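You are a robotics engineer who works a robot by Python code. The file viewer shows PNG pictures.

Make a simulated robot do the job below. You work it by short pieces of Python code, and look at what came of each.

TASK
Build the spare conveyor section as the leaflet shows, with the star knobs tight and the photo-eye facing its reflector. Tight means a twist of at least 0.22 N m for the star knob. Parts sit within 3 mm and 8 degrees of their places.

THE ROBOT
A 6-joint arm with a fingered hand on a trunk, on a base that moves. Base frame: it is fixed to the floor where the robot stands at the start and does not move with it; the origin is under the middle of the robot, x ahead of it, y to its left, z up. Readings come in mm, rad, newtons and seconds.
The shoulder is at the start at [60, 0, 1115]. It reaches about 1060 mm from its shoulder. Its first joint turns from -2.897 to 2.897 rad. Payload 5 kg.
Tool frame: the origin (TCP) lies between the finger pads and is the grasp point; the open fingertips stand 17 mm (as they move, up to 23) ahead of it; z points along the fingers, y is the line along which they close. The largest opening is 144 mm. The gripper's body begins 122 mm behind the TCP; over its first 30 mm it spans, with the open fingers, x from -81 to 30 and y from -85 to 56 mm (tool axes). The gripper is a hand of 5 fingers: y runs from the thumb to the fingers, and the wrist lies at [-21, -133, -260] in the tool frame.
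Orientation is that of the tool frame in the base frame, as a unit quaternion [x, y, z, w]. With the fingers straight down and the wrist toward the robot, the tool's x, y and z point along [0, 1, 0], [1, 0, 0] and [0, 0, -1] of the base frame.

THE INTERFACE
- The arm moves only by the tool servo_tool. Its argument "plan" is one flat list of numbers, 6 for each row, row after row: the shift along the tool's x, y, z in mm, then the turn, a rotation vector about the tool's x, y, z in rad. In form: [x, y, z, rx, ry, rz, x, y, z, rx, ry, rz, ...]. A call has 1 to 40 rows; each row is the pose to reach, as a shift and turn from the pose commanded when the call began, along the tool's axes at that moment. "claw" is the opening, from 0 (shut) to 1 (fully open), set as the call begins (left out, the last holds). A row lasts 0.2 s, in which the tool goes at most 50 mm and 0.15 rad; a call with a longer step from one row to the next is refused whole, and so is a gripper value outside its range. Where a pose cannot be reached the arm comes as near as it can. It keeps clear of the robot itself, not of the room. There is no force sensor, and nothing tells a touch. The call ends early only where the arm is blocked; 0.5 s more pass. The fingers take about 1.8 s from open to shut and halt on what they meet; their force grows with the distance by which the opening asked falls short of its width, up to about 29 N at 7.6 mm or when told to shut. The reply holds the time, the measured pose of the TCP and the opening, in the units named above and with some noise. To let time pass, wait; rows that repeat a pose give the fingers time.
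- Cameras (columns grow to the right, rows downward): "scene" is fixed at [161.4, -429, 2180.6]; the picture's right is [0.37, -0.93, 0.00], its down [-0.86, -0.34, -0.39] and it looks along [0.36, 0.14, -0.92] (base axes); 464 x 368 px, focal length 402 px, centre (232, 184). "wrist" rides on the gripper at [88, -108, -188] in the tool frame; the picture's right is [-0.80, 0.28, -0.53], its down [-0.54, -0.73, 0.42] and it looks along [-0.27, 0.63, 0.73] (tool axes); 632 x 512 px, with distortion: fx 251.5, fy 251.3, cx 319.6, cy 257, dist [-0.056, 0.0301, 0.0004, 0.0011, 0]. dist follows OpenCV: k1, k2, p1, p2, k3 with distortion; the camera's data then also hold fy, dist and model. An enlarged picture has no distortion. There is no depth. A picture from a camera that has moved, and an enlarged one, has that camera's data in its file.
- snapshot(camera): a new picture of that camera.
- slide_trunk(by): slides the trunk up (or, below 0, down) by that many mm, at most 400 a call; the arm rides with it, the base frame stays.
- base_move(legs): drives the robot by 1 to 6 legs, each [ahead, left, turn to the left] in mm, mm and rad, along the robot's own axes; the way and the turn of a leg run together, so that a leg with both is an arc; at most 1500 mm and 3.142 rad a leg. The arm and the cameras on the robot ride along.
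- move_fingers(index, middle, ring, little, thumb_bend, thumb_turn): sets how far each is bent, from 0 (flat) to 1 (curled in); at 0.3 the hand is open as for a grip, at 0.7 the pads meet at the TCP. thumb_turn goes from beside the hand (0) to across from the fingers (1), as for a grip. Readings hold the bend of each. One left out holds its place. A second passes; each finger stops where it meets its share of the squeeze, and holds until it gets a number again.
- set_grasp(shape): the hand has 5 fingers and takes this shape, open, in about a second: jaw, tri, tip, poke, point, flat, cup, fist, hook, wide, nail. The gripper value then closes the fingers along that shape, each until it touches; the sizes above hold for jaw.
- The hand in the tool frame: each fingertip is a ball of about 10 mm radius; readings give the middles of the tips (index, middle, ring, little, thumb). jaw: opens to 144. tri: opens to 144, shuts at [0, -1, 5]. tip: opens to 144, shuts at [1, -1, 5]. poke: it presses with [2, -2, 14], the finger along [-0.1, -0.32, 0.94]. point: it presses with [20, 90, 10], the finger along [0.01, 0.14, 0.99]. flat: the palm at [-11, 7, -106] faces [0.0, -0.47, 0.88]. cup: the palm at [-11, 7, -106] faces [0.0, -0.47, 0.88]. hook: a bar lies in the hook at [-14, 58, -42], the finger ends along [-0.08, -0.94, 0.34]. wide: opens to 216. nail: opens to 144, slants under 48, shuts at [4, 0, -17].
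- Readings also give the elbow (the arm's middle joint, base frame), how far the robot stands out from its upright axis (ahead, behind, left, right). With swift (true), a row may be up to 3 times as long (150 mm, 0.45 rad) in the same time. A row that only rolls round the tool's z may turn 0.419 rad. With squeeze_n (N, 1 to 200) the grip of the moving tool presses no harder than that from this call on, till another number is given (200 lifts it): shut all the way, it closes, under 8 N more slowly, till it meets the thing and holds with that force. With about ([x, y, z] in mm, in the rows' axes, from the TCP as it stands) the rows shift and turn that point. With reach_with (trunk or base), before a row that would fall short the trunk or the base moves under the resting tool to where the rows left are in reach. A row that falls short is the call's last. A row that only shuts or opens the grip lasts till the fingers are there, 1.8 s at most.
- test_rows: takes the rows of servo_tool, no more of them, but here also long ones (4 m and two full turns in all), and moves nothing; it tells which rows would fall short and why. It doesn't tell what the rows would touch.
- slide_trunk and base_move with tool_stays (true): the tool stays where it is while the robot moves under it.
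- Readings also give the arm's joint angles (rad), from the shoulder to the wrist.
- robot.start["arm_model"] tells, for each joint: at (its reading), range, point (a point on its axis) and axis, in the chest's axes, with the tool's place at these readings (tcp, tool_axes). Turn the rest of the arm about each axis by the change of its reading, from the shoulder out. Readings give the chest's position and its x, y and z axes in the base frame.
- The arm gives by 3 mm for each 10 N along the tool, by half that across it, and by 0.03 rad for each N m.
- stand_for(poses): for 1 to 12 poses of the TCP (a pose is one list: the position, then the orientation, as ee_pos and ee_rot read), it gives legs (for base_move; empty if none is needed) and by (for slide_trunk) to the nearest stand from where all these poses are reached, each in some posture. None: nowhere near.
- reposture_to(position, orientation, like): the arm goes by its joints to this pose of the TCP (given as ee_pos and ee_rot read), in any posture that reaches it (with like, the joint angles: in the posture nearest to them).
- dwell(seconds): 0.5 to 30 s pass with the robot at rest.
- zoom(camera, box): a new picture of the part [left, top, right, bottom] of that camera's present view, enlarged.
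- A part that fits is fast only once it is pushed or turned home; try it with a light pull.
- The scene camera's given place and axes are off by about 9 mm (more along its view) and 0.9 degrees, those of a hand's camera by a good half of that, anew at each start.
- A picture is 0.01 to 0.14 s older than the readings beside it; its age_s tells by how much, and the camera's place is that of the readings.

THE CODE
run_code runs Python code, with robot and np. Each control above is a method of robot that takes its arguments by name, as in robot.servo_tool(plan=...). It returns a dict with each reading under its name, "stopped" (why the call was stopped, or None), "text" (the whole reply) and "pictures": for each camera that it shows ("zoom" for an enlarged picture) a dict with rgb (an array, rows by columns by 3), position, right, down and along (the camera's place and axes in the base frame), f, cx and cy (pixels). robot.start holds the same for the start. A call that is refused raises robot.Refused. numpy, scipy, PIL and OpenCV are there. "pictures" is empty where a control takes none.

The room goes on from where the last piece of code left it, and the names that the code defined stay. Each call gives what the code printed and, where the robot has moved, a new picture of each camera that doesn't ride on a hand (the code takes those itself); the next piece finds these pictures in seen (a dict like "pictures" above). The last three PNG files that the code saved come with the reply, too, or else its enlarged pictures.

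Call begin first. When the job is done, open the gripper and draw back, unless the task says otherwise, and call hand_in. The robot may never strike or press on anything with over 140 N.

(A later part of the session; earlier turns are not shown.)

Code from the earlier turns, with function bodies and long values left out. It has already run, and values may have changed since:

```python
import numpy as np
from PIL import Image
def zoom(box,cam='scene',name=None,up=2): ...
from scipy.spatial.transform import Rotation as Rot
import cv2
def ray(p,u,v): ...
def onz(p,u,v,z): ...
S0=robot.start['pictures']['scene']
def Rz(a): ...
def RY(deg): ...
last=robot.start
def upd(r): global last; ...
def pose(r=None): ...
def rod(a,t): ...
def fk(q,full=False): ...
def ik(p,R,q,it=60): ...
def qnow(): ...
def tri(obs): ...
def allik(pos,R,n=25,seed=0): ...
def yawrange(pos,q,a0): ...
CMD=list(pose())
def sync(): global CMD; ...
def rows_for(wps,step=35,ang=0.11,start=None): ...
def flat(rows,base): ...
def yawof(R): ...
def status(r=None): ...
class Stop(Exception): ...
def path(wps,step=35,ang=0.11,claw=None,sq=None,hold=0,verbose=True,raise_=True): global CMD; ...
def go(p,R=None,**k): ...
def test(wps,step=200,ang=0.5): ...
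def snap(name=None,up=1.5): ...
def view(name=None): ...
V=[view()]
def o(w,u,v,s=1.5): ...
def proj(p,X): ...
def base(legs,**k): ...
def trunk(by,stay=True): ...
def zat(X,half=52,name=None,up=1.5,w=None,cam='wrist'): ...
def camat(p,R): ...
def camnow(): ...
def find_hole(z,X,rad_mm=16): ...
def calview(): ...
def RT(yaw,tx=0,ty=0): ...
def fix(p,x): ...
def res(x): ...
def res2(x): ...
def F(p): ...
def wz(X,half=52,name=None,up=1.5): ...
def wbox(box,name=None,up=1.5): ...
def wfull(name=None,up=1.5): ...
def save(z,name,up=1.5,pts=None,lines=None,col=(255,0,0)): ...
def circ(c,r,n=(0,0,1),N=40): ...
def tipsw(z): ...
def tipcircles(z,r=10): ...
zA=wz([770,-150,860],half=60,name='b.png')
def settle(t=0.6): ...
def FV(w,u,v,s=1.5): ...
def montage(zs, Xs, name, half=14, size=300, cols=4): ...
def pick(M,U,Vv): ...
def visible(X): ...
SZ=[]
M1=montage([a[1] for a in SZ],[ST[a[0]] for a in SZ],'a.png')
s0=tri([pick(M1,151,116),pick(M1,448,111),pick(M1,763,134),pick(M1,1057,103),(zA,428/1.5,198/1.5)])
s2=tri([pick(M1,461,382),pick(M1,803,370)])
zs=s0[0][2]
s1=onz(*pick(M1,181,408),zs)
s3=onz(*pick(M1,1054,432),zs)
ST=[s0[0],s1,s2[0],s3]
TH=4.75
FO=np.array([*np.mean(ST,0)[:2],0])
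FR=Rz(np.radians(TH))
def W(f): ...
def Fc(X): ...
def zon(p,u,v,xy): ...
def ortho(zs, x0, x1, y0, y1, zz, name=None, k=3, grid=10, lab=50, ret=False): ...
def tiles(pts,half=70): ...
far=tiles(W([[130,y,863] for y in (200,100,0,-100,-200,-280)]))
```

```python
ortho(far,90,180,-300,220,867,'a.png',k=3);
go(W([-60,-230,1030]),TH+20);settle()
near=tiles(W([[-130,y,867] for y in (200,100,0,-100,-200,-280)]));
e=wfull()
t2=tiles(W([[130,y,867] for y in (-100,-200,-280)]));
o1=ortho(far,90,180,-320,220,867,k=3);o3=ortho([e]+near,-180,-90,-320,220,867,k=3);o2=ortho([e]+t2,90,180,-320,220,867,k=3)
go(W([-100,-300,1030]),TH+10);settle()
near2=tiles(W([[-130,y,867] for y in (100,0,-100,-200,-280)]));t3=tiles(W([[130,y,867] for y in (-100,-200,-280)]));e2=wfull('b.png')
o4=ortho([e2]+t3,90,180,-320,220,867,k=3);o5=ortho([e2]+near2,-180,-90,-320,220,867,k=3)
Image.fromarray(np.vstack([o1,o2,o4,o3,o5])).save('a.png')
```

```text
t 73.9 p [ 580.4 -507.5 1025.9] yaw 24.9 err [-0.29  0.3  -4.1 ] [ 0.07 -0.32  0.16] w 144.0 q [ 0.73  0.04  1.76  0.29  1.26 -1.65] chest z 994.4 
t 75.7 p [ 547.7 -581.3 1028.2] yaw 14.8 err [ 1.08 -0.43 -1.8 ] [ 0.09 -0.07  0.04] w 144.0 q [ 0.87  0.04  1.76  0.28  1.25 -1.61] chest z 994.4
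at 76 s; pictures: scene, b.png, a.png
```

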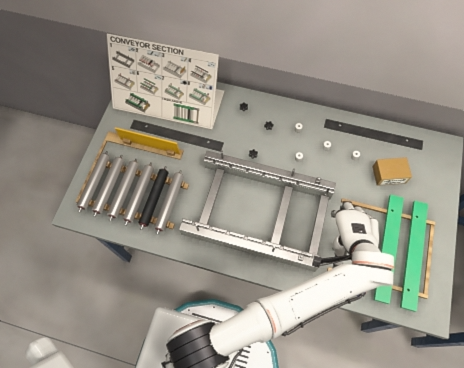

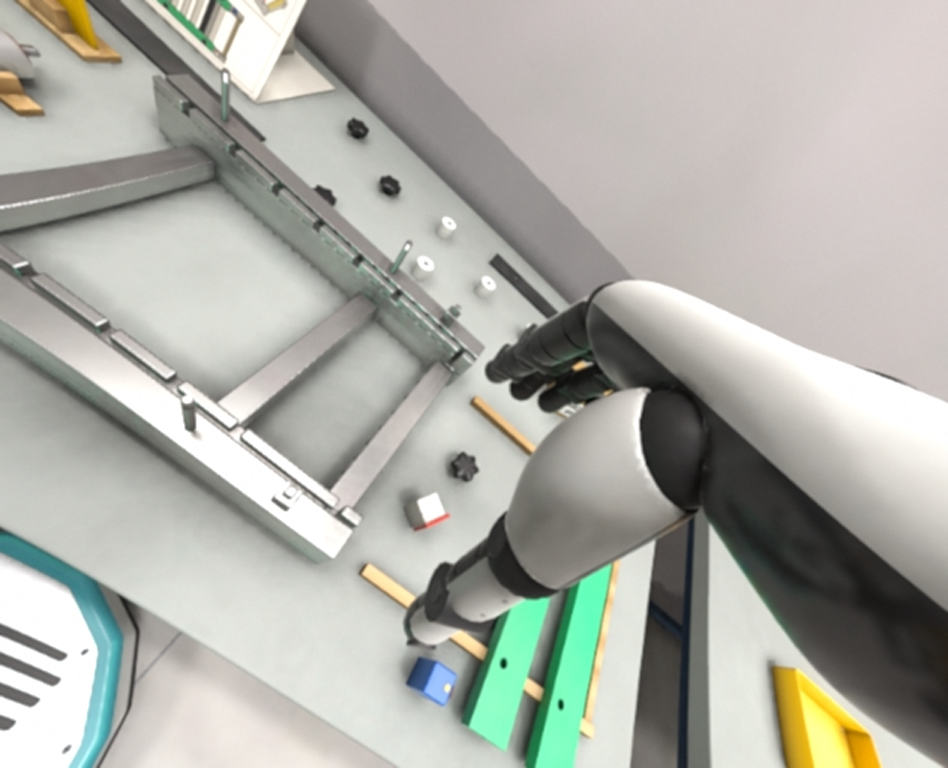

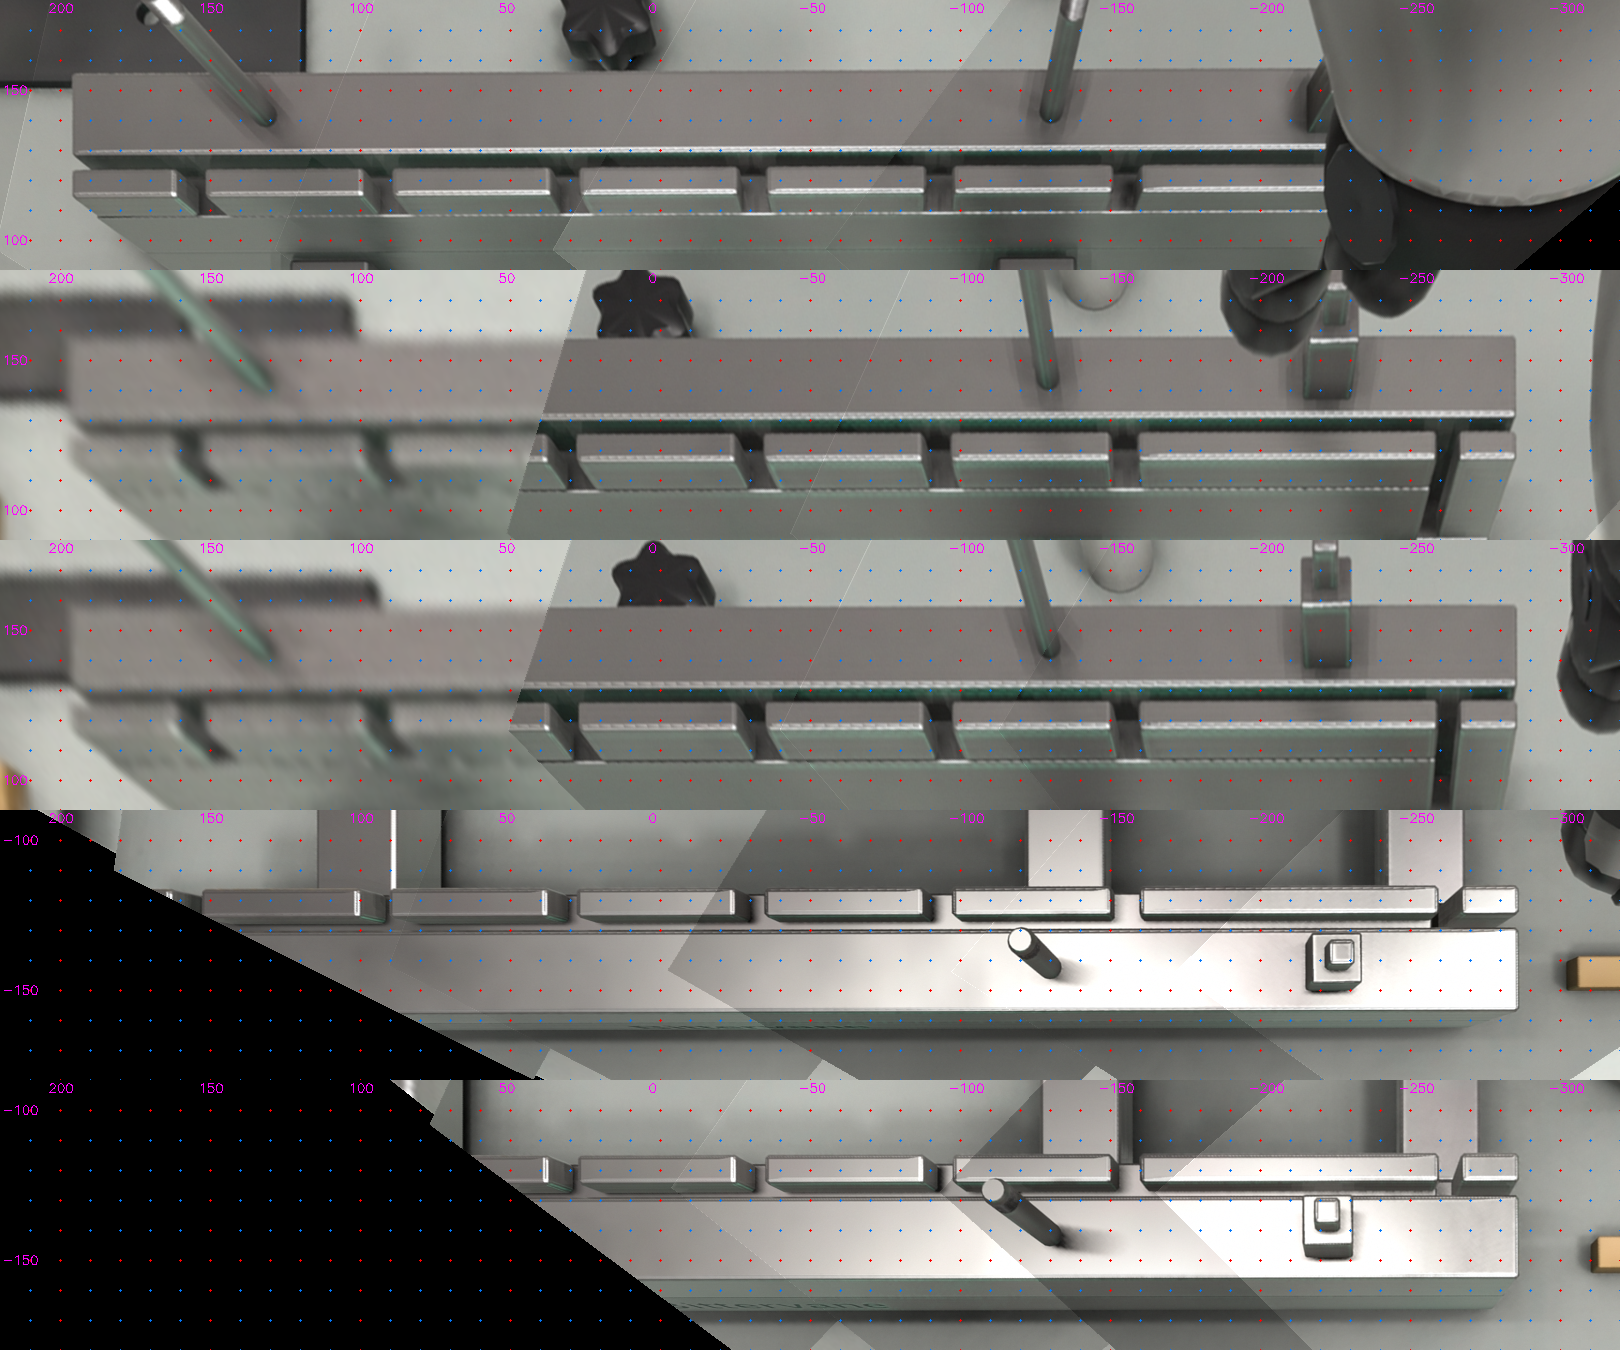

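```python
SLOT=[157,94.6,32.2,-30.1,-92.5,-154.9]
go(W([-40,0,1040]),TH+10)
go(W([-40,230,1040]),TH+20);settle()
r1=wfull('b.png')
pts=W([[x,y,830] for x in (-150,-30,110) for y in (280,400,520)])
tr1=tiles(pts)
ortho([r1]+tr1,-220,260,200,620,830,'a.png',k=2.5);
```

```text
t 79.2 p [ 581.  -277.4 1040.3] yaw 14.8 err [-0.58 -0.47  0.3 ] [-0.09  0.07  0.04] w 144.0 q [ 0.15 -0.23  2.01  0.04  0.88 -0.68] chest z 994.4 
t 81.7 p [ 564.9  -48.6 1038.9] yaw 24.5 err [ 2.37 -0.88 -1.1 ] [ 0.25 -0.03 -0.25] w 144.0 q [-0.38 -0.12  1.91 -0.26  0.82 -0.14] chest z 995.6
at 82 s; pictures: scene, b.png, a.png
```

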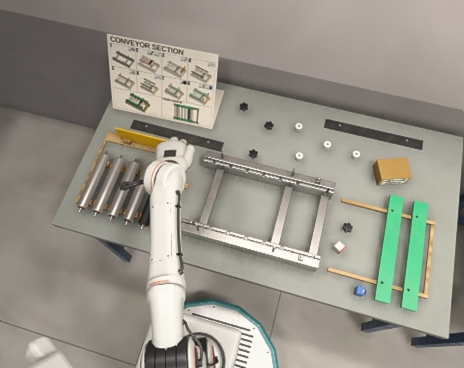

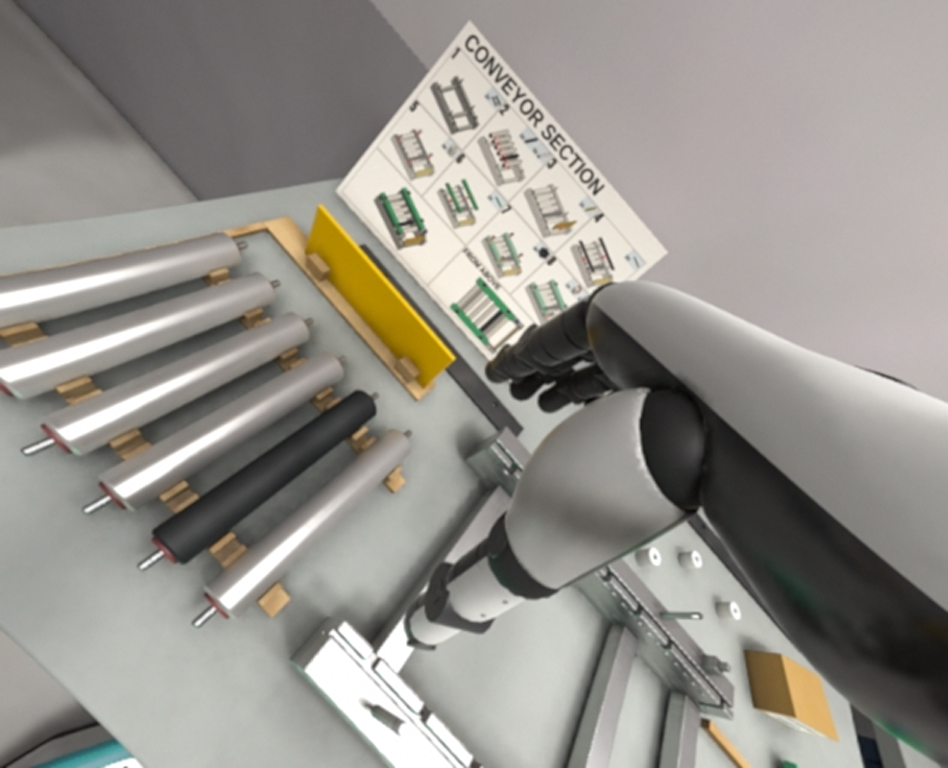

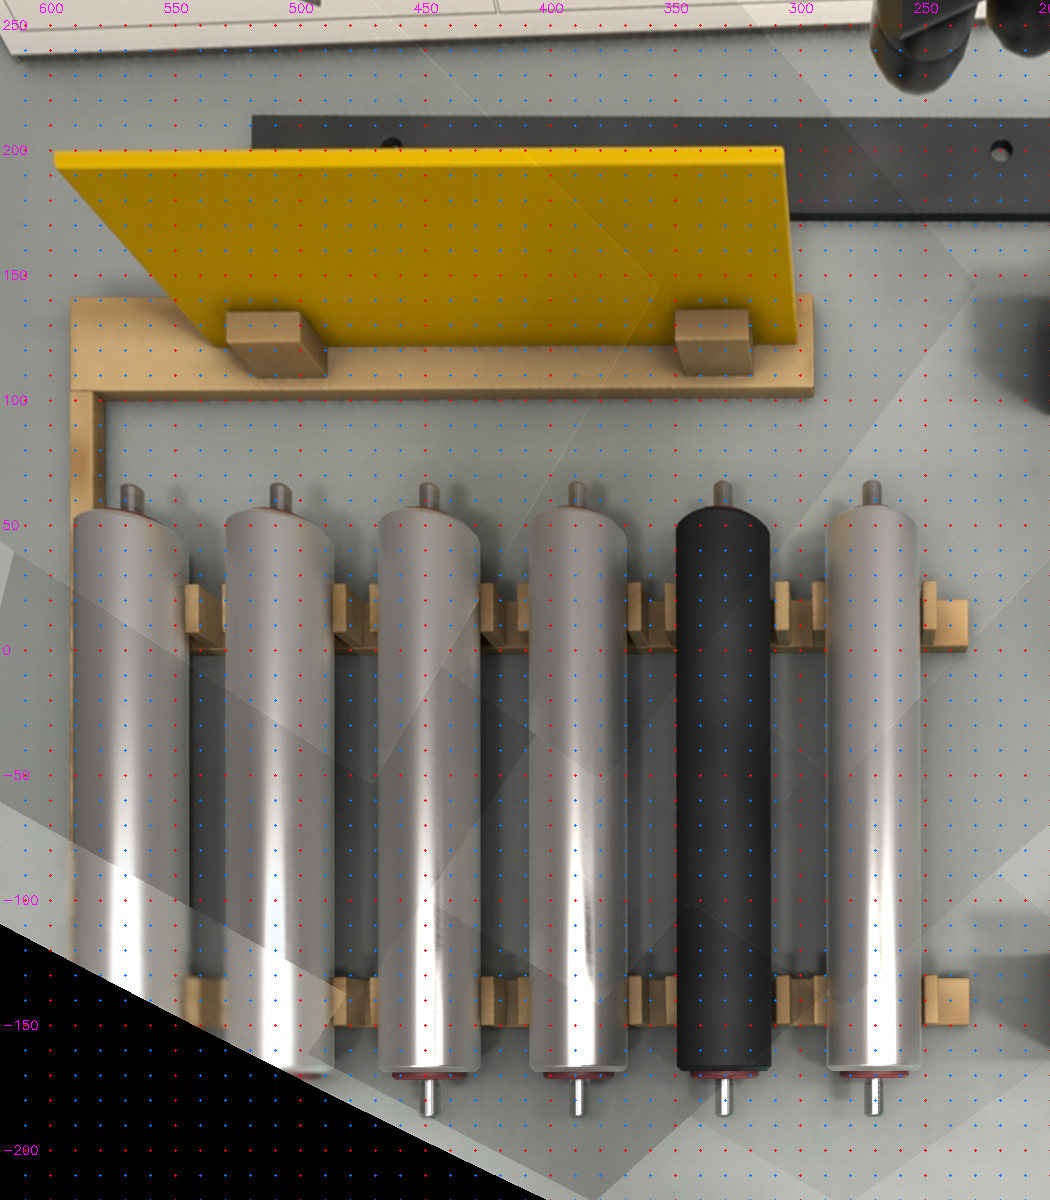

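```python
go(W([60,290,1100]),TH+10);settle()
lf=wfull()
def rotsave(z,name,ang):
    Image.fromarray(z['rgb']).resize((1264,1024),Image.BICUBIC).rotate(ang,Image.BICUBIC,expand=False).save(name)
# leaflet plane corners
Lc=[tri([(r1,470/1.5,22/1.5),(S0,106.5,33.5)])[0],tri([(r1,667/1.5,253/1.5),(S0,218,55)])[0],tri([(r1,336/1.5,191/1.5),(S0,112.5,108)])[0]]
print(Lc,Fc(Lc))
def leafz(a,b,half,name):
    X=Lc[0]+a*(Lc[1]-Lc[0])+b*(Lc[2]-Lc[0]); z=wz(X,half); rotsave(z,name,35)
leafz(0.38,0.27,45,'a.png');leafz(0.87,0.27,45,'b.png');leafz(0.75,0.83,45,'c.png')
```

```text
t 83.7 p [ 656.2   19.9 1101. ] yaw 15.0 err [-1.02 -0.45  1.  ] [0.12 0.34 0.2 ] w 144.0 q [-0.46  0.21  1.39 -0.52  1.1   0.08] chest z 995.6 
[array([ 967.59,  377.76, 1066.6 ]), array([1039.61,  -23.37, 1056.67]), array([806.24, 340.83, 838.69])] [[ 398.9   620.48 1066.6 ]
 [ 437.46  214.77 1056.67]
 [ 235.04  597.04  838.69]]
at 84 s; pictures: scene, a.png, b.png, c.png
```

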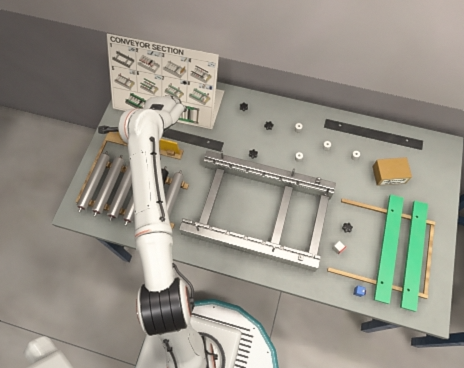

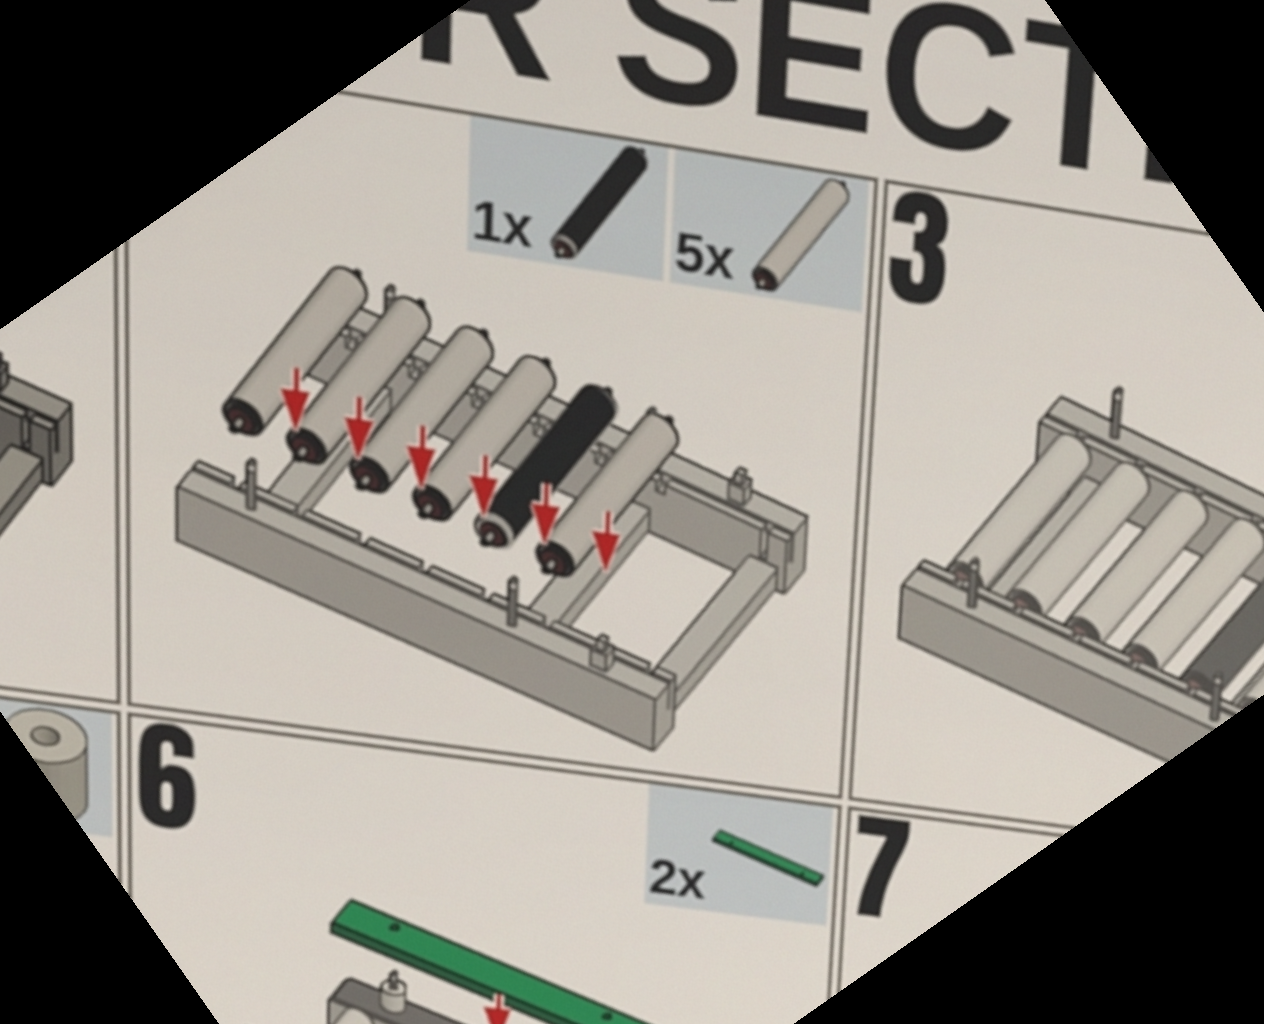

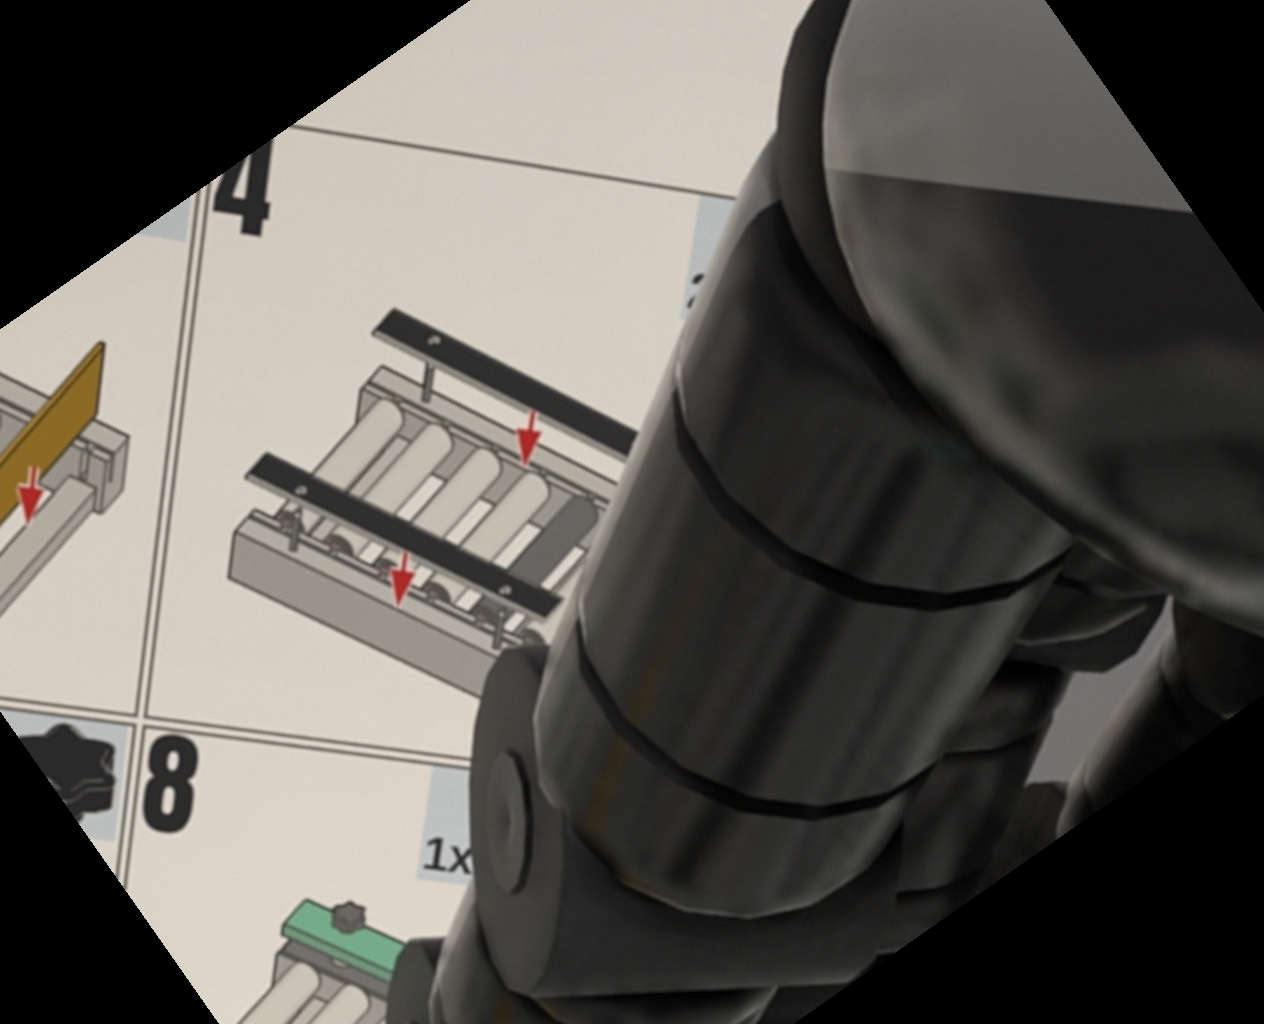

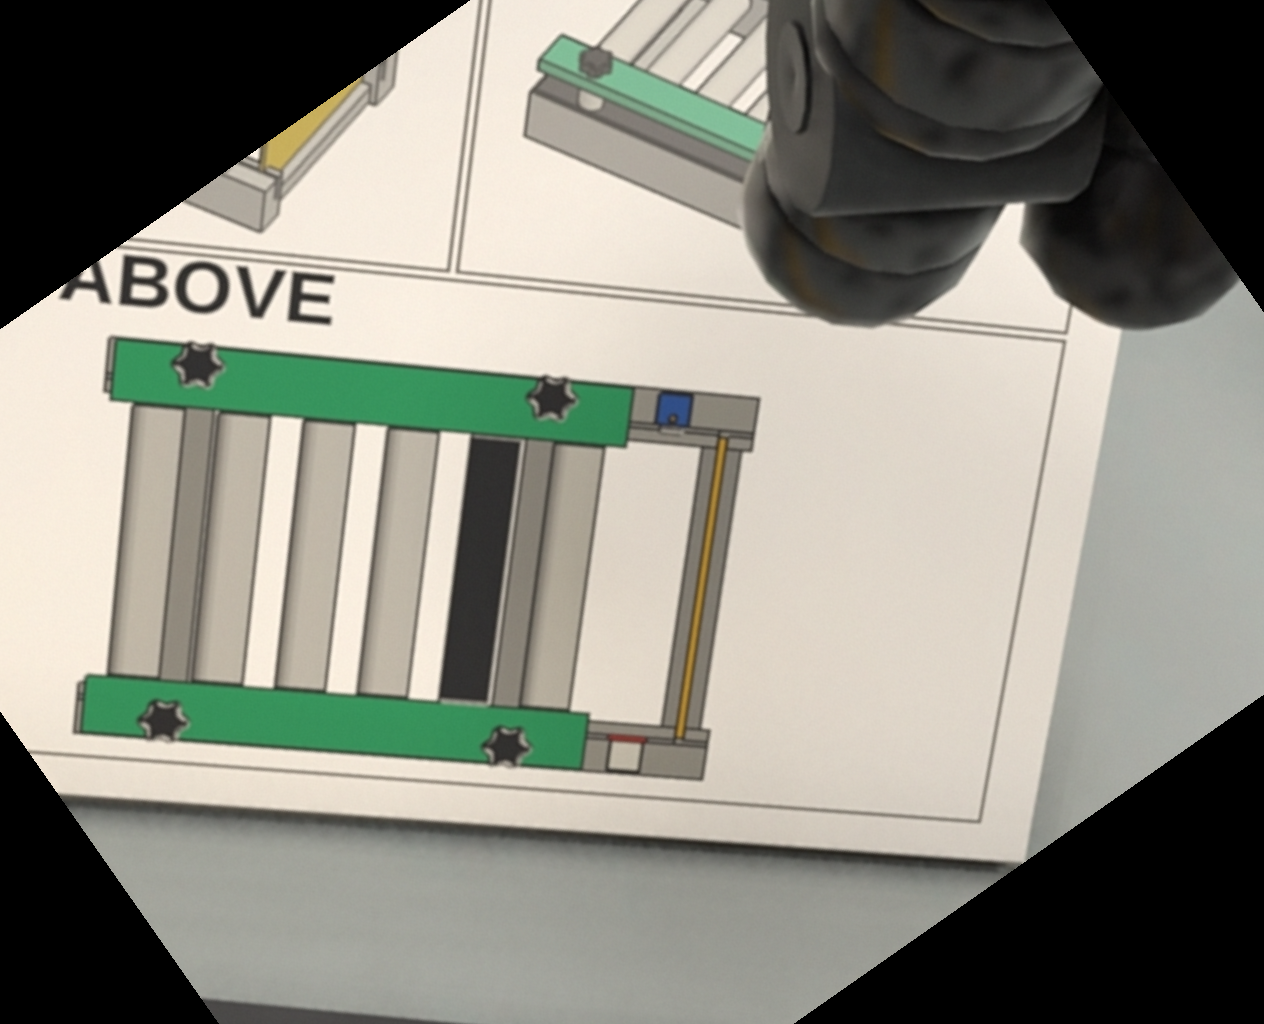

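```python
go(W([-60,200,1060]),TH+10)
def grip(mm=None,sq=None,n=1,claw=None,full=144.):
    c=claw if claw is not None else float(np.clip(mm/full,0,1))
    r=path([(CMD[0],CMD[1])],claw=c,sq=sq,hold=n-1,verbose=False)
    print('grip w',r['width'],'tips',np.array(r['fingertips']).tolist(),'bend',r['bend']); return r
def shape(s):
    r=upd(robot.set_grasp(shape=s)); print(s,r['width'],r['fingertips'],r['bend']); return r
def toolplane(z,x=5,y0=-70,y1=70,z0=-90,z1=30,k=4):
    p,R=z['tool']; H=int((z1-z0)*k);Wd=int((y1-y0)*k)
    yy=y0+(np.arange(Wd)+.5)/k; zz=z0+(np.arange(H)+.5)/k
    G=np.stack(np.broadcast_arrays(x,yy[None,:],zz[:,None]),-1).reshape(-1,3)@R.T+p
    uv=(proj(z,G)-0.5).reshape(H,Wd,2).astype(np.float32)
    im=cv2.remap(np.ascontiguousarray(z['rgb']),uv[...,0],uv[...,1],cv2.INTER_CUBIC)
    for a in range(y0,y1,10):
        for b in range(z0,z1,10): cv2.circle(im,(int((a-y0)*k),int((b-z0)*k)),2 if a==0 or b==0 else 1,(255,0,0),-1)
    for t in z['tips'][[0,4]]: cv2.circle(im,(int((t[1]-y0)*k),int((t[2]-z0)*k)),10*k,(0,255,0),1)
    return im
ims=[]
for s in ('jaw','tri','nail'):
    shape(s); grip(44); z=wbox([220,170,480,400]); ims.append(toolplane(z)); save(z,{'jaw':'b','tri':'x','nail':'c'}[s]+'.png')
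Image.fromarray(np.hstack(ims)).save('a.png')
```

```text
t 85.7 p [ 546.1  -80.3 1062.4] yaw 15.0 err [ 1.02 -1.02  2.4 ] [ 0.34 -0.12  0.2 ] w 144.0 q [-0.39 -0.22  1.95 -0.43  0.91  0.09] chest z 995.6 
jaw 144.0 [[9.2, 81.3, 4.9], [-16.3, 81.8, 5.7], [-39.2, 83.2, -0.4], [-61.1, 80.0, -27.2], [-0.3, -82.4, 3.7]] [0.3, 0.3, 0.3, 0.3, 0.3, 0.97]
grip w 44.4 tips [[8.3, 32.1, 6.3], [-15.6, 32.2, 4.9], [-38.8, 32.9, 0.0], [-60.1, 35.6, -17.3], [0.2, -32.7, 4.5]] bend [0.58, 0.58, 0.58, 0.57, 0.58, 1.0]
tri 137.1 [[12.2, 78.5, 5.4], [-13.2, 82.2, 5.6], [-34.6, -11.4, -71.4], [-50.4, -12.3, -83.4], [-0.2, -82.2, 3.0]] [0.31, 0.3, 0.92, 0.94, 0.33, 0.98]
grip w 43.5 tips [[11.7, 32.2, 6.0], [-12.5, 31.4, 6.4], [-34.6, -10.0, -78.4], [-51.8, -12.0, -87.7], [0.2, -34.2, 4.0]] bend [0.58, 0.58, 0.95, 0.96, 0.58, 1.0]
nail 132.3 [[0.7, 81.2, 4.3], [-12.4, -4.7, -62.5], [-34.6, -10.0, -78.4], [-51.8, -12.0, -87.7], [0.3, -81.5, 2.6]] [0.31, 0.91, 0.95, 0.96, 0.33, 0.97]
grip w 47.4 tips [[1.8, 33.5, -16.4], [-12.1, -5.7, -67.2], [-34.6, -10.0, -78.4], [-51.8, -12.0, -87.7], [1.9, -33.3, -17.6]] bend [0.68, 0.93, 0.95, 0.96, 0.48, 1.0]
at 95 s; pictures: scene, x.png, c.png, a.png
```

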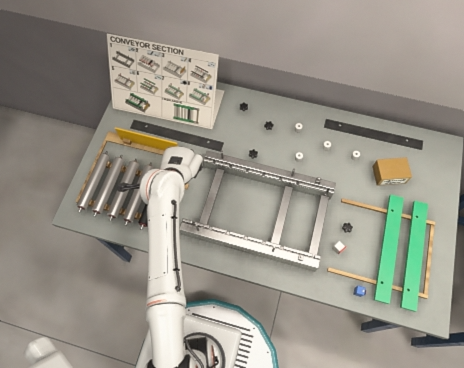

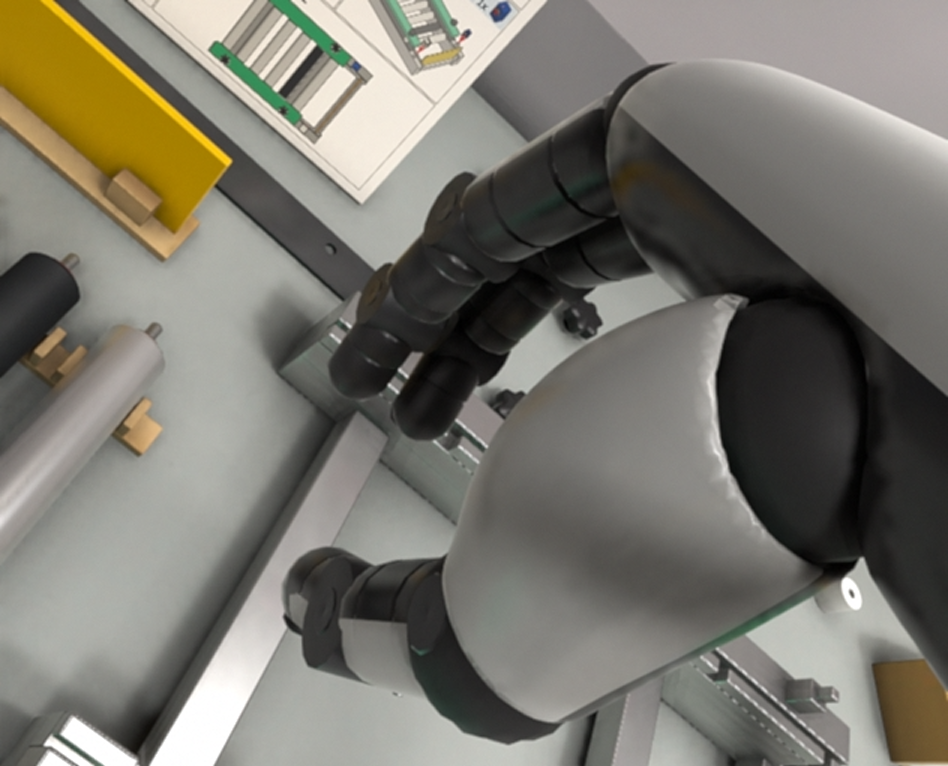

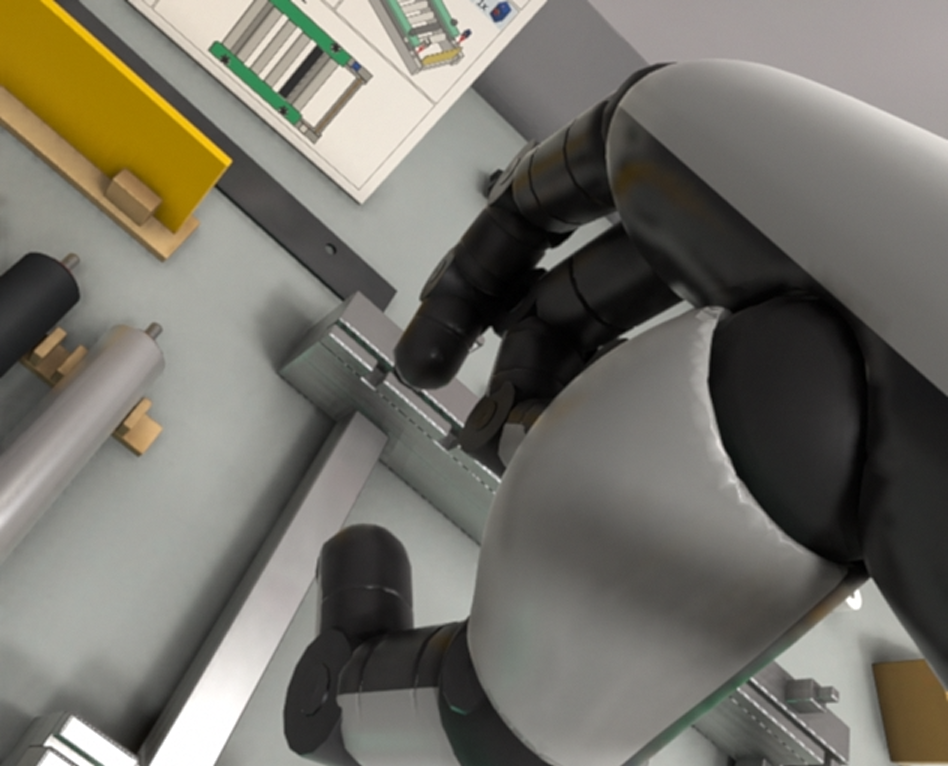

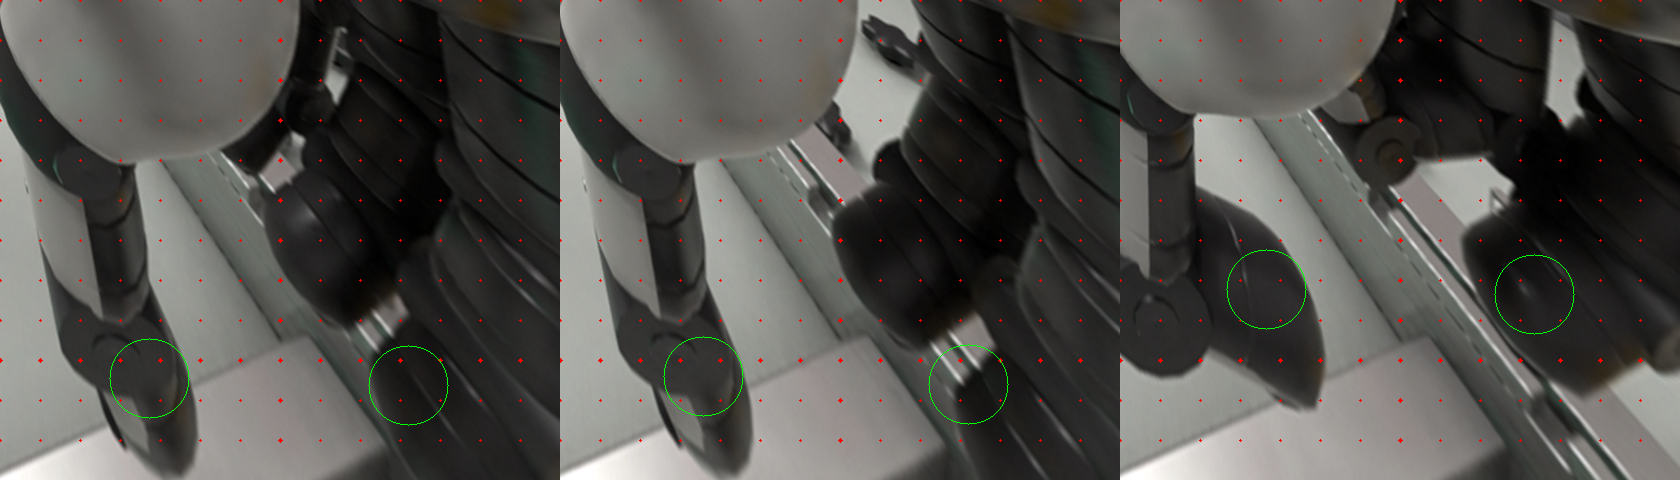

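```python
shape('jaw')
Pp=np.array([640,-330,1150.]); d=S0['position']-Pp; d/=np.linalg.norm(d)
zt=np.array([1,-0.2,0.]); zt-=d*(zt@d); zt/=np.linalg.norm(zt); Rp=np.c_[d,np.cross(zt,d),zt]
wps=[(Pp,RY(0)),(Pp,Rp)]
print(test(wps))
```

```text
jaw 135.9 [[7.8, 79.2, 5.0], [-16.3, 72.1, 5.7], [-39.8, 75.8, 1.0], [-62.8, 69.7, -22.1], [0.5, -82.0, 3.2]] [0.32, 0.35, 0.34, 0.39, 0.31, 0.97]
would fall short: row 5, 6, 7, 8 (row 5: the arm can't take that pose from this posture; short by 0.0 mm and 0.209 rad; another posture of the arm reaches the last pose; with reach_with the robot looks for a place from which the rows are in reach)
fingertips at the last pose, as now bent (base frame): [[626.0, -410.0, 1144.0], [637.0, -406.0, 1123.0], [642.0, -404.0, 1100.0], [632.0, -389.0, 1071.0], [659.0, -251.0, 1166.0]]
at 96 s; pictures: scene
```

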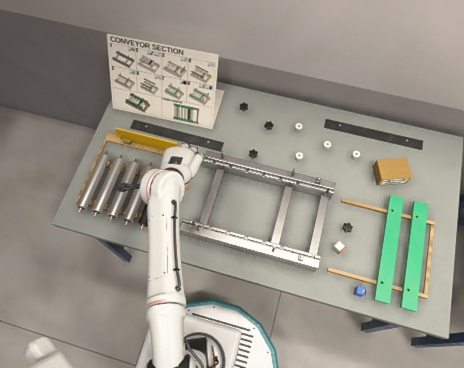

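```python
def chest(dz=0):
    return np.array(last['chest position'],float)+[0,0,dz],np.array(last['chest axes'],float).T
def sim(wps,q=None,start=None,ch=None,step=25,ang=0.06):
    cp,cR=ch or chest(); q=qnow() if q is None else q; Qs=[q];mx=0
    for p,R in rows_for(wps,step,ang,start):
        q2,ok=ik(cR.T@(p-cp),cR.T@R,q)
        if not ok: return False,np.array(Qs),mx
        mx=max(mx,np.abs(q2-q).max()); q=q2;Qs.append(q)
    return True,np.array(Qs),mx
for az in (-120,-90,-60,-30,0,30,60,90):
    zt=np.array([np.cos(np.radians(az)),np.sin(np.radians(az)),0.]); zt-=d*(zt@d); zt/=np.linalg.norm(zt); Rp=np.c_[d,np.cross(zt,d),zt]
    ok,Qs,mx=sim([(Pp,RY(0)),(Pp,Rp)]);print(az,ok,Qs[-1],mx)
```

```text
-120 False [ 0.22  0.67  0.54 -0.88  2.68 -1.83] 0.20109562019779315
-90 False [ 0.13  0.69  0.5  -1.15  2.77 -1.94] 0.21552814132702847
-60 True [-0.36  0.54  1.43 -2.36  2.75  2.91] 0.22356405507018784
-30 False [-0.05 -0.46  2.48 -2.27  0.72  2.98] 0.503515133913079
0 False [ 0.29 -0.47  2.49  2.75  0.42 -2.01] 0.27182327309165344
30 False [ 0.43 -0.14  2.56  2.33  1.35 -1.84] 0.11010061503185964
60 True [ 0.59  0.24  2.29  1.65  1.98 -1.84] 0.09544278293611658
90 True [ 0.66  0.45  1.84  1.05  2.21 -1.79] 0.09633784354664932
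at 96 s; pictures: none, as the robot has not moved
```

```python
az=80
zt=np.array([np.cos(np.radians(az)),np.sin(np.radians(az)),0.]); zt-=d*(zt@d); zt/=np.linalg.norm(zt); Rp=np.c_[d,np.cross(zt,d),zt]
wps=[(Pp,RY(0)),(Pp,Rp)];print(test(wps))
path(wps)
def prof(x=5):
    p,R=pose(); z=zat(p+R@[0,0,-35],half=42,w=S0,cam='scene'); z['tool']=pose(); z['tips']=np.array(last['fingertips']); return z
PR=[]
for s,mm in (('jaw',40),('jaw',10),('nail',44),('nail',20),('tip',30),('tri',30)):
    shape(s); grip(mm,n=3); PR.append(prof())
save(PR[0],'b.png',lines=tipcircles(PR[0]))
```

```text
every row is in reach
fingertips at the last pose, as now bent (base frame): [[711.0, -339.0, 1190.0], [718.0, -336.0, 1167.0], [729.0, -339.0, 1146.0], [729.0, -359.0, 1119.0], [566.0, -314.0, 1116.0]]
t 102.0 p [ 640.9 -331.1 1147.8] yaw -10.1 err [ 0.9 -1.1 -2.2] [ 0.13  0.1  -0.06] w 136.7 q [ 0.65  0.38  2.    1.23  2.12 -1.8 ] chest z 994.8 
jaw 136.7 [[8.6, 81.3, 4.1], [-16.0, 82.1, 6.5], [-39.5, 82.7, -0.5], [-61.4, 79.9, -26.5], [-0.6, -82.9, 2.9]] [0.31, 0.3, 0.3, 0.3, 0.32, 0.97]
grip w 41.6 tips [[8.7, 30.4, 4.6], [-16.3, 30.4, 4.6], [-39.5, 31.1, -0.5], [-60.3, 32.6, -16.7], [0.5, -31.2, 3.9]] bend [0.59, 0.59, 0.59, 0.59, 0.58, 1.0]
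jaw 107.2 [[8.8, 65.1, 6.1], [-16.7, 65.1, 6.3], [-39.3, 64.7, 1.0], [-60.9, 65.3, -20.0], [-0.2, -64.9, 4.2]] [0.39, 0.4, 0.4, 0.42, 0.42, 0.99]
grip w 8.5 tips [[7.8, 14.0, 5.6], [-15.9, 14.5, 4.6], [-39.4, 15.8, -0.3], [-61.0, 17.7, -16.3], [0.0, -15.9, 4.0]] bend [0.67, 0.68, 0.67, 0.67, 0.68, 1.0]
nail 139.2 [[0.9, 81.6, 3.7], [-13.2, -5.2, -63.4], [-36.1, -12.2, -72.9], [-50.5, -13.1, -83.5], [0.1, -82.4, 2.8]] [0.3, 0.91, 0.93, 0.94, 0.33, 0.97]
grip w 42.8 tips [[2.0, 31.8, -15.4], [-13.4, -6.1, -67.0], [-34.9, -10.5, -78.5], [-52.1, -11.6, -86.4], [2.6, -33.0, -17.7]] bend [0.68, 0.93, 0.95, 0.96, 0.48, 1.0]
nail 116.0 [[-1.2, 67.8, 6.3], [-13.4, -6.1, -67.0], [-34.9, -10.5, -78.5], [-52.1, -11.6, -86.4], [1.6, -66.0, 5.0]] [0.37, 0.93, 0.95, 0.96, 0.39, 1.0]
grip w 19.7 tips [[4.3, 19.9, -16.6], [-12.4, -4.3, -66.9], [-35.2, -10.8, -79.1], [-51.9, -12.4, -88.5], [3.3, -20.4, -17.7]] bend [0.72, 0.93, 0.95, 0.96, 0.49, 1.0]
tip 129.7 [[0.0, 80.3, 4.9], [-12.4, -4.3, -67.3], [-36.2, -10.1, -79.0], [-52.7, -11.0, -88.1], [1.1, -80.0, 3.0]] [0.31, 0.93, 0.95, 0.96, 0.34, 0.98]
grip w 28.7 tips [[0.8, 24.0, 4.9], [-12.4, -4.7, -67.2], [-35.1, -10.0, -79.4], [-51.7, -11.7, -88.1], [-0.6, -26.7, 3.4]] bend [0.62, 0.93, 0.95, 0.96, 0.62, 1.0]
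tri 133.1 [[11.7, 79.0, 5.7], [-12.8, 74.1, 6.8], [-35.1, -10.0, -79.4], [-51.7, -11.7, -88.1], [1.4, -82.3, 3.1]] [0.31, 0.35, 0.95, 0.96, 0.33, 0.98]
grip w 30.8 tips [[12.0, 25.0, 5.7], [-13.1, 24.8, 5.7], [-35.1, -10.0, -79.4], [-50.8, -11.1, -88.3], [0.1, -25.6, 3.2]] bend [0.62, 0.62, 0.95, 0.96, 0.61, 1.0]
at 125 s; pictures: scene, b.png
```

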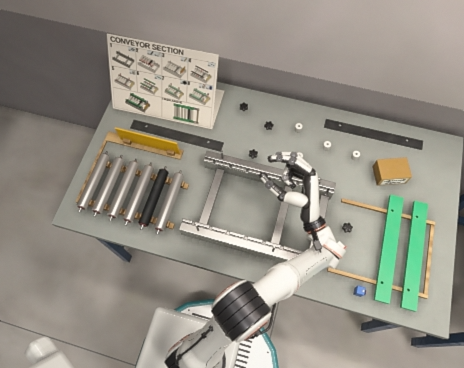

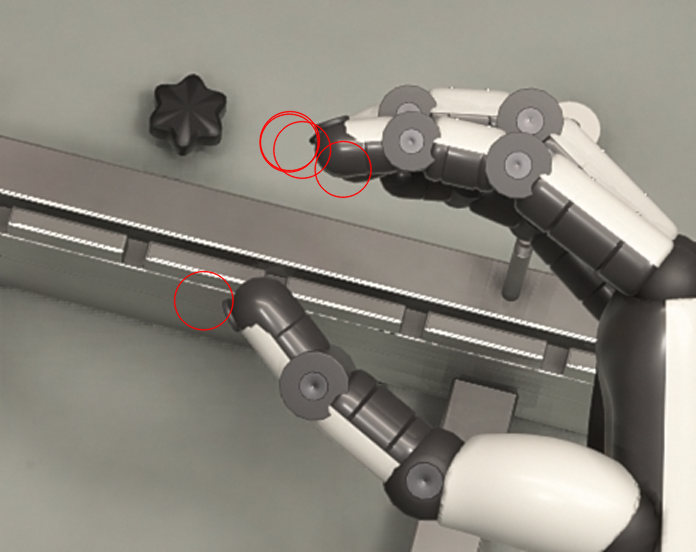

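```python
# align by fingertip (index at 345,152; thumb 262,306 in b.png) -> simple image shift
z=PR[0]; T=tipsw(z); sh=np.mean([np.array([346,150])/1.5-proj(z,T[0]),np.array([262,306])/1.5-proj(z,T[4])],0);print(sh)
ims=[]
for z in PR:
    q=dict(z);q['cx']=z['cx']+sh[0];q['cy']=z['cy']+sh[1]; ims.append(toolplane(q,x=5,k=4,z0=-80,z1=30))
Image.fromarray(np.vstack([np.hstack(ims[:3]),np.hstack(ims[3:])])).save('a.png')
```

```text
[38.14  4.72]
at 125 s; pictures: a.png
```

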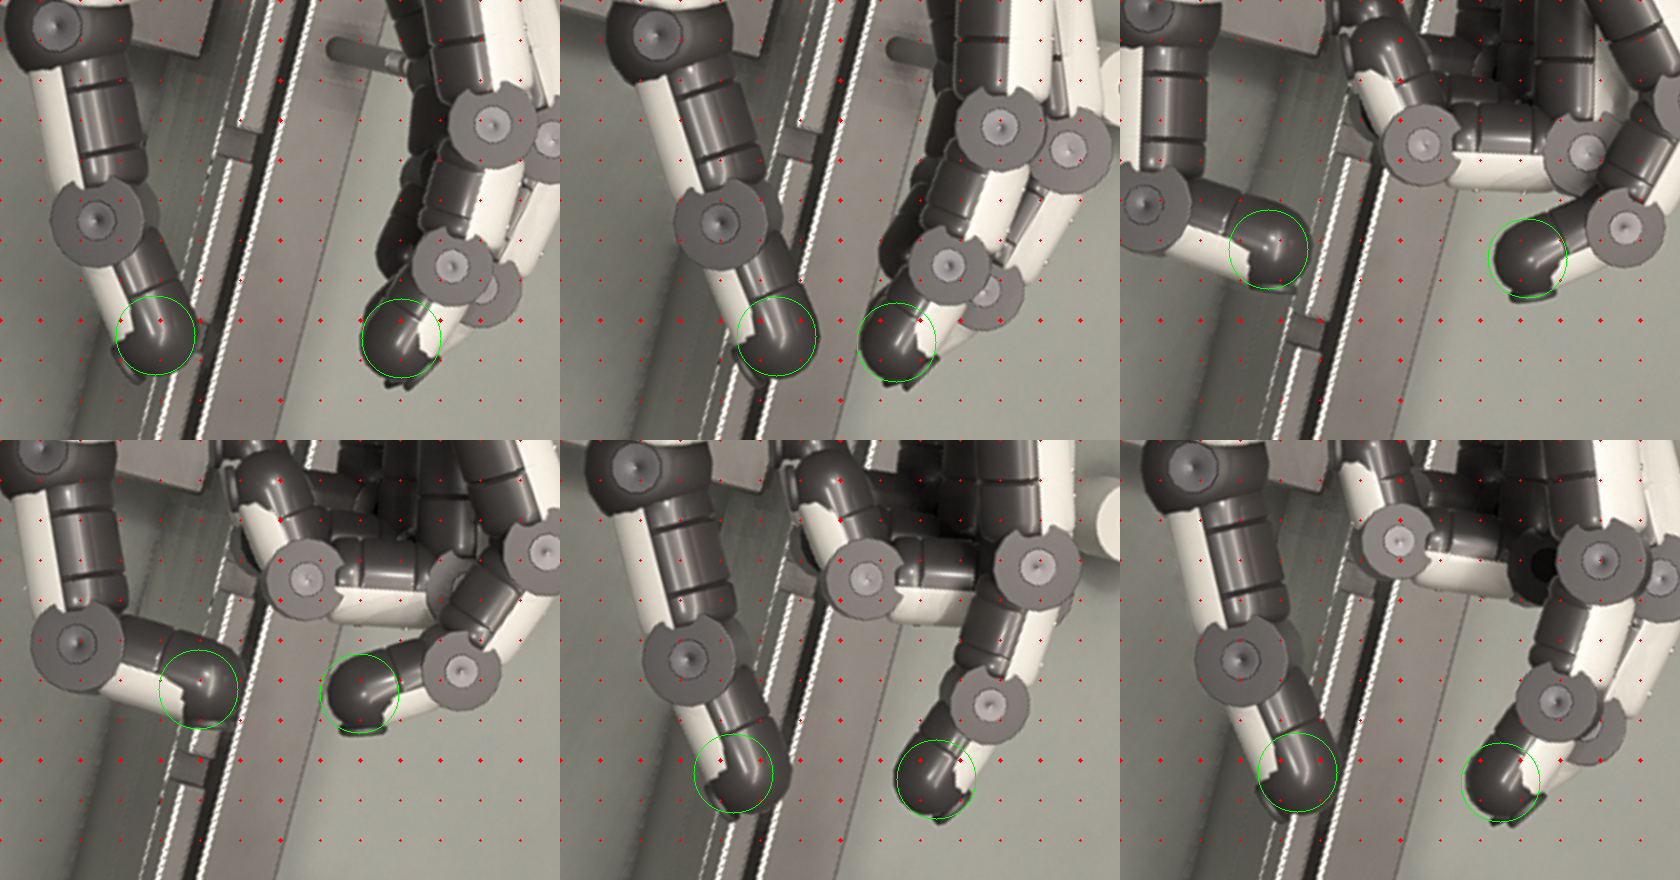

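```python
path([(Pp,RY(0))])
def RTilt(yaw,b):  # b>0: hand more upright (tool z leans to the thumb side)
    return RY(yaw)@Rot.from_euler('x',b,degrees=True).as_matrix()
print(RTilt(0,15))
wps=[(W([-50,250,1030]),RY(TH-40)),(W([-58,300,1000]),RY(TH-90))]
ok,Qs,mx=sim(wps);print(ok,Qs[-1],mx); 
for b in (0,12):
  for fy in (270,568):
    ok,Qs,mx=sim(wps+[(W([-58,fy,950]),RTilt(TH-90,b)),(W([-58,fy,830]),RTilt(TH-90,b))]);print(b,fy,ok,Qs[-1],mx)
  for yy in (-90,90):
   for fy in (157,-155):
    ok,Qs,mx=sim([(W([0,fy,1000]),RTilt(TH,b)),(W([0,fy,1000]),RTilt(TH+yy,b)),(W([0,fy,860]),RTilt(TH+yy,b))]);print('place',b,yy,fy,ok,Qs[-1],mx)
```

```text
t 128.2 p [ 640.5 -330.1 1149.5] yaw -0.1 err [ 0.5 -0.1 -0.5] [ 0.16 -0.   -0.08] w 30.8 q [ 0.2  -0.09  1.61 -0.24  1.15 -0.42] chest z 994.8 
[[ 0.    0.97 -0.26]
 [ 1.    0.    0.  ]
 [ 0.   -0.26 -0.97]]
True [-0.74  0.52  1.2  -1.37  2.38  1.4 ] 0.14544256022381494
0 270 True [-0.7   0.59  1.52 -1.04  1.82  1.87] 0.14544256022381494
0 568 False [-0.84  0.8   0.79 -1.63  2.73  1.16] 0.14544256022381494
place 0 -90 157 True [-0.49  0.51  1.57 -1.09  1.73  1.73] 0.102460939538071
place 0 -90 -155 True [ 0.07  0.32  1.84 -1.1   1.27  1.57] 0.12746263303067615
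place 0 90 157 True [-0.01  0.43  1.69  0.36  1.33 -2.27] 0.12786517665392985
place 0 90 -155 True [ 0.51  0.62  1.39  0.    1.8  -2.77] 0.10548906436353611
12 270 True [-0.63  0.47  1.65 -0.82  1.56  1.9 ] 0.14544256022381494
12 568 False [-0.86  0.88  0.64 -1.51  2.7   1.21] 0.14544256022381494
place 12 -90 157 True [-0.4   0.41  1.65 -0.86  1.53  1.7 ] 0.07807676255322289
place 12 -90 -155 True [ 0.18  0.31  1.8  -0.84  1.19  1.35] 0.08500462613125076
place 12 90 157 True [-0.12  0.41  1.65  0.15  1.26 -2.03] 0.08514206923610962
place 12 90 -155 True [ 0.42  0.53  1.48 -0.06  1.6  -2.59] 0.08222477356495017
at 128 s; pictures: scene
```

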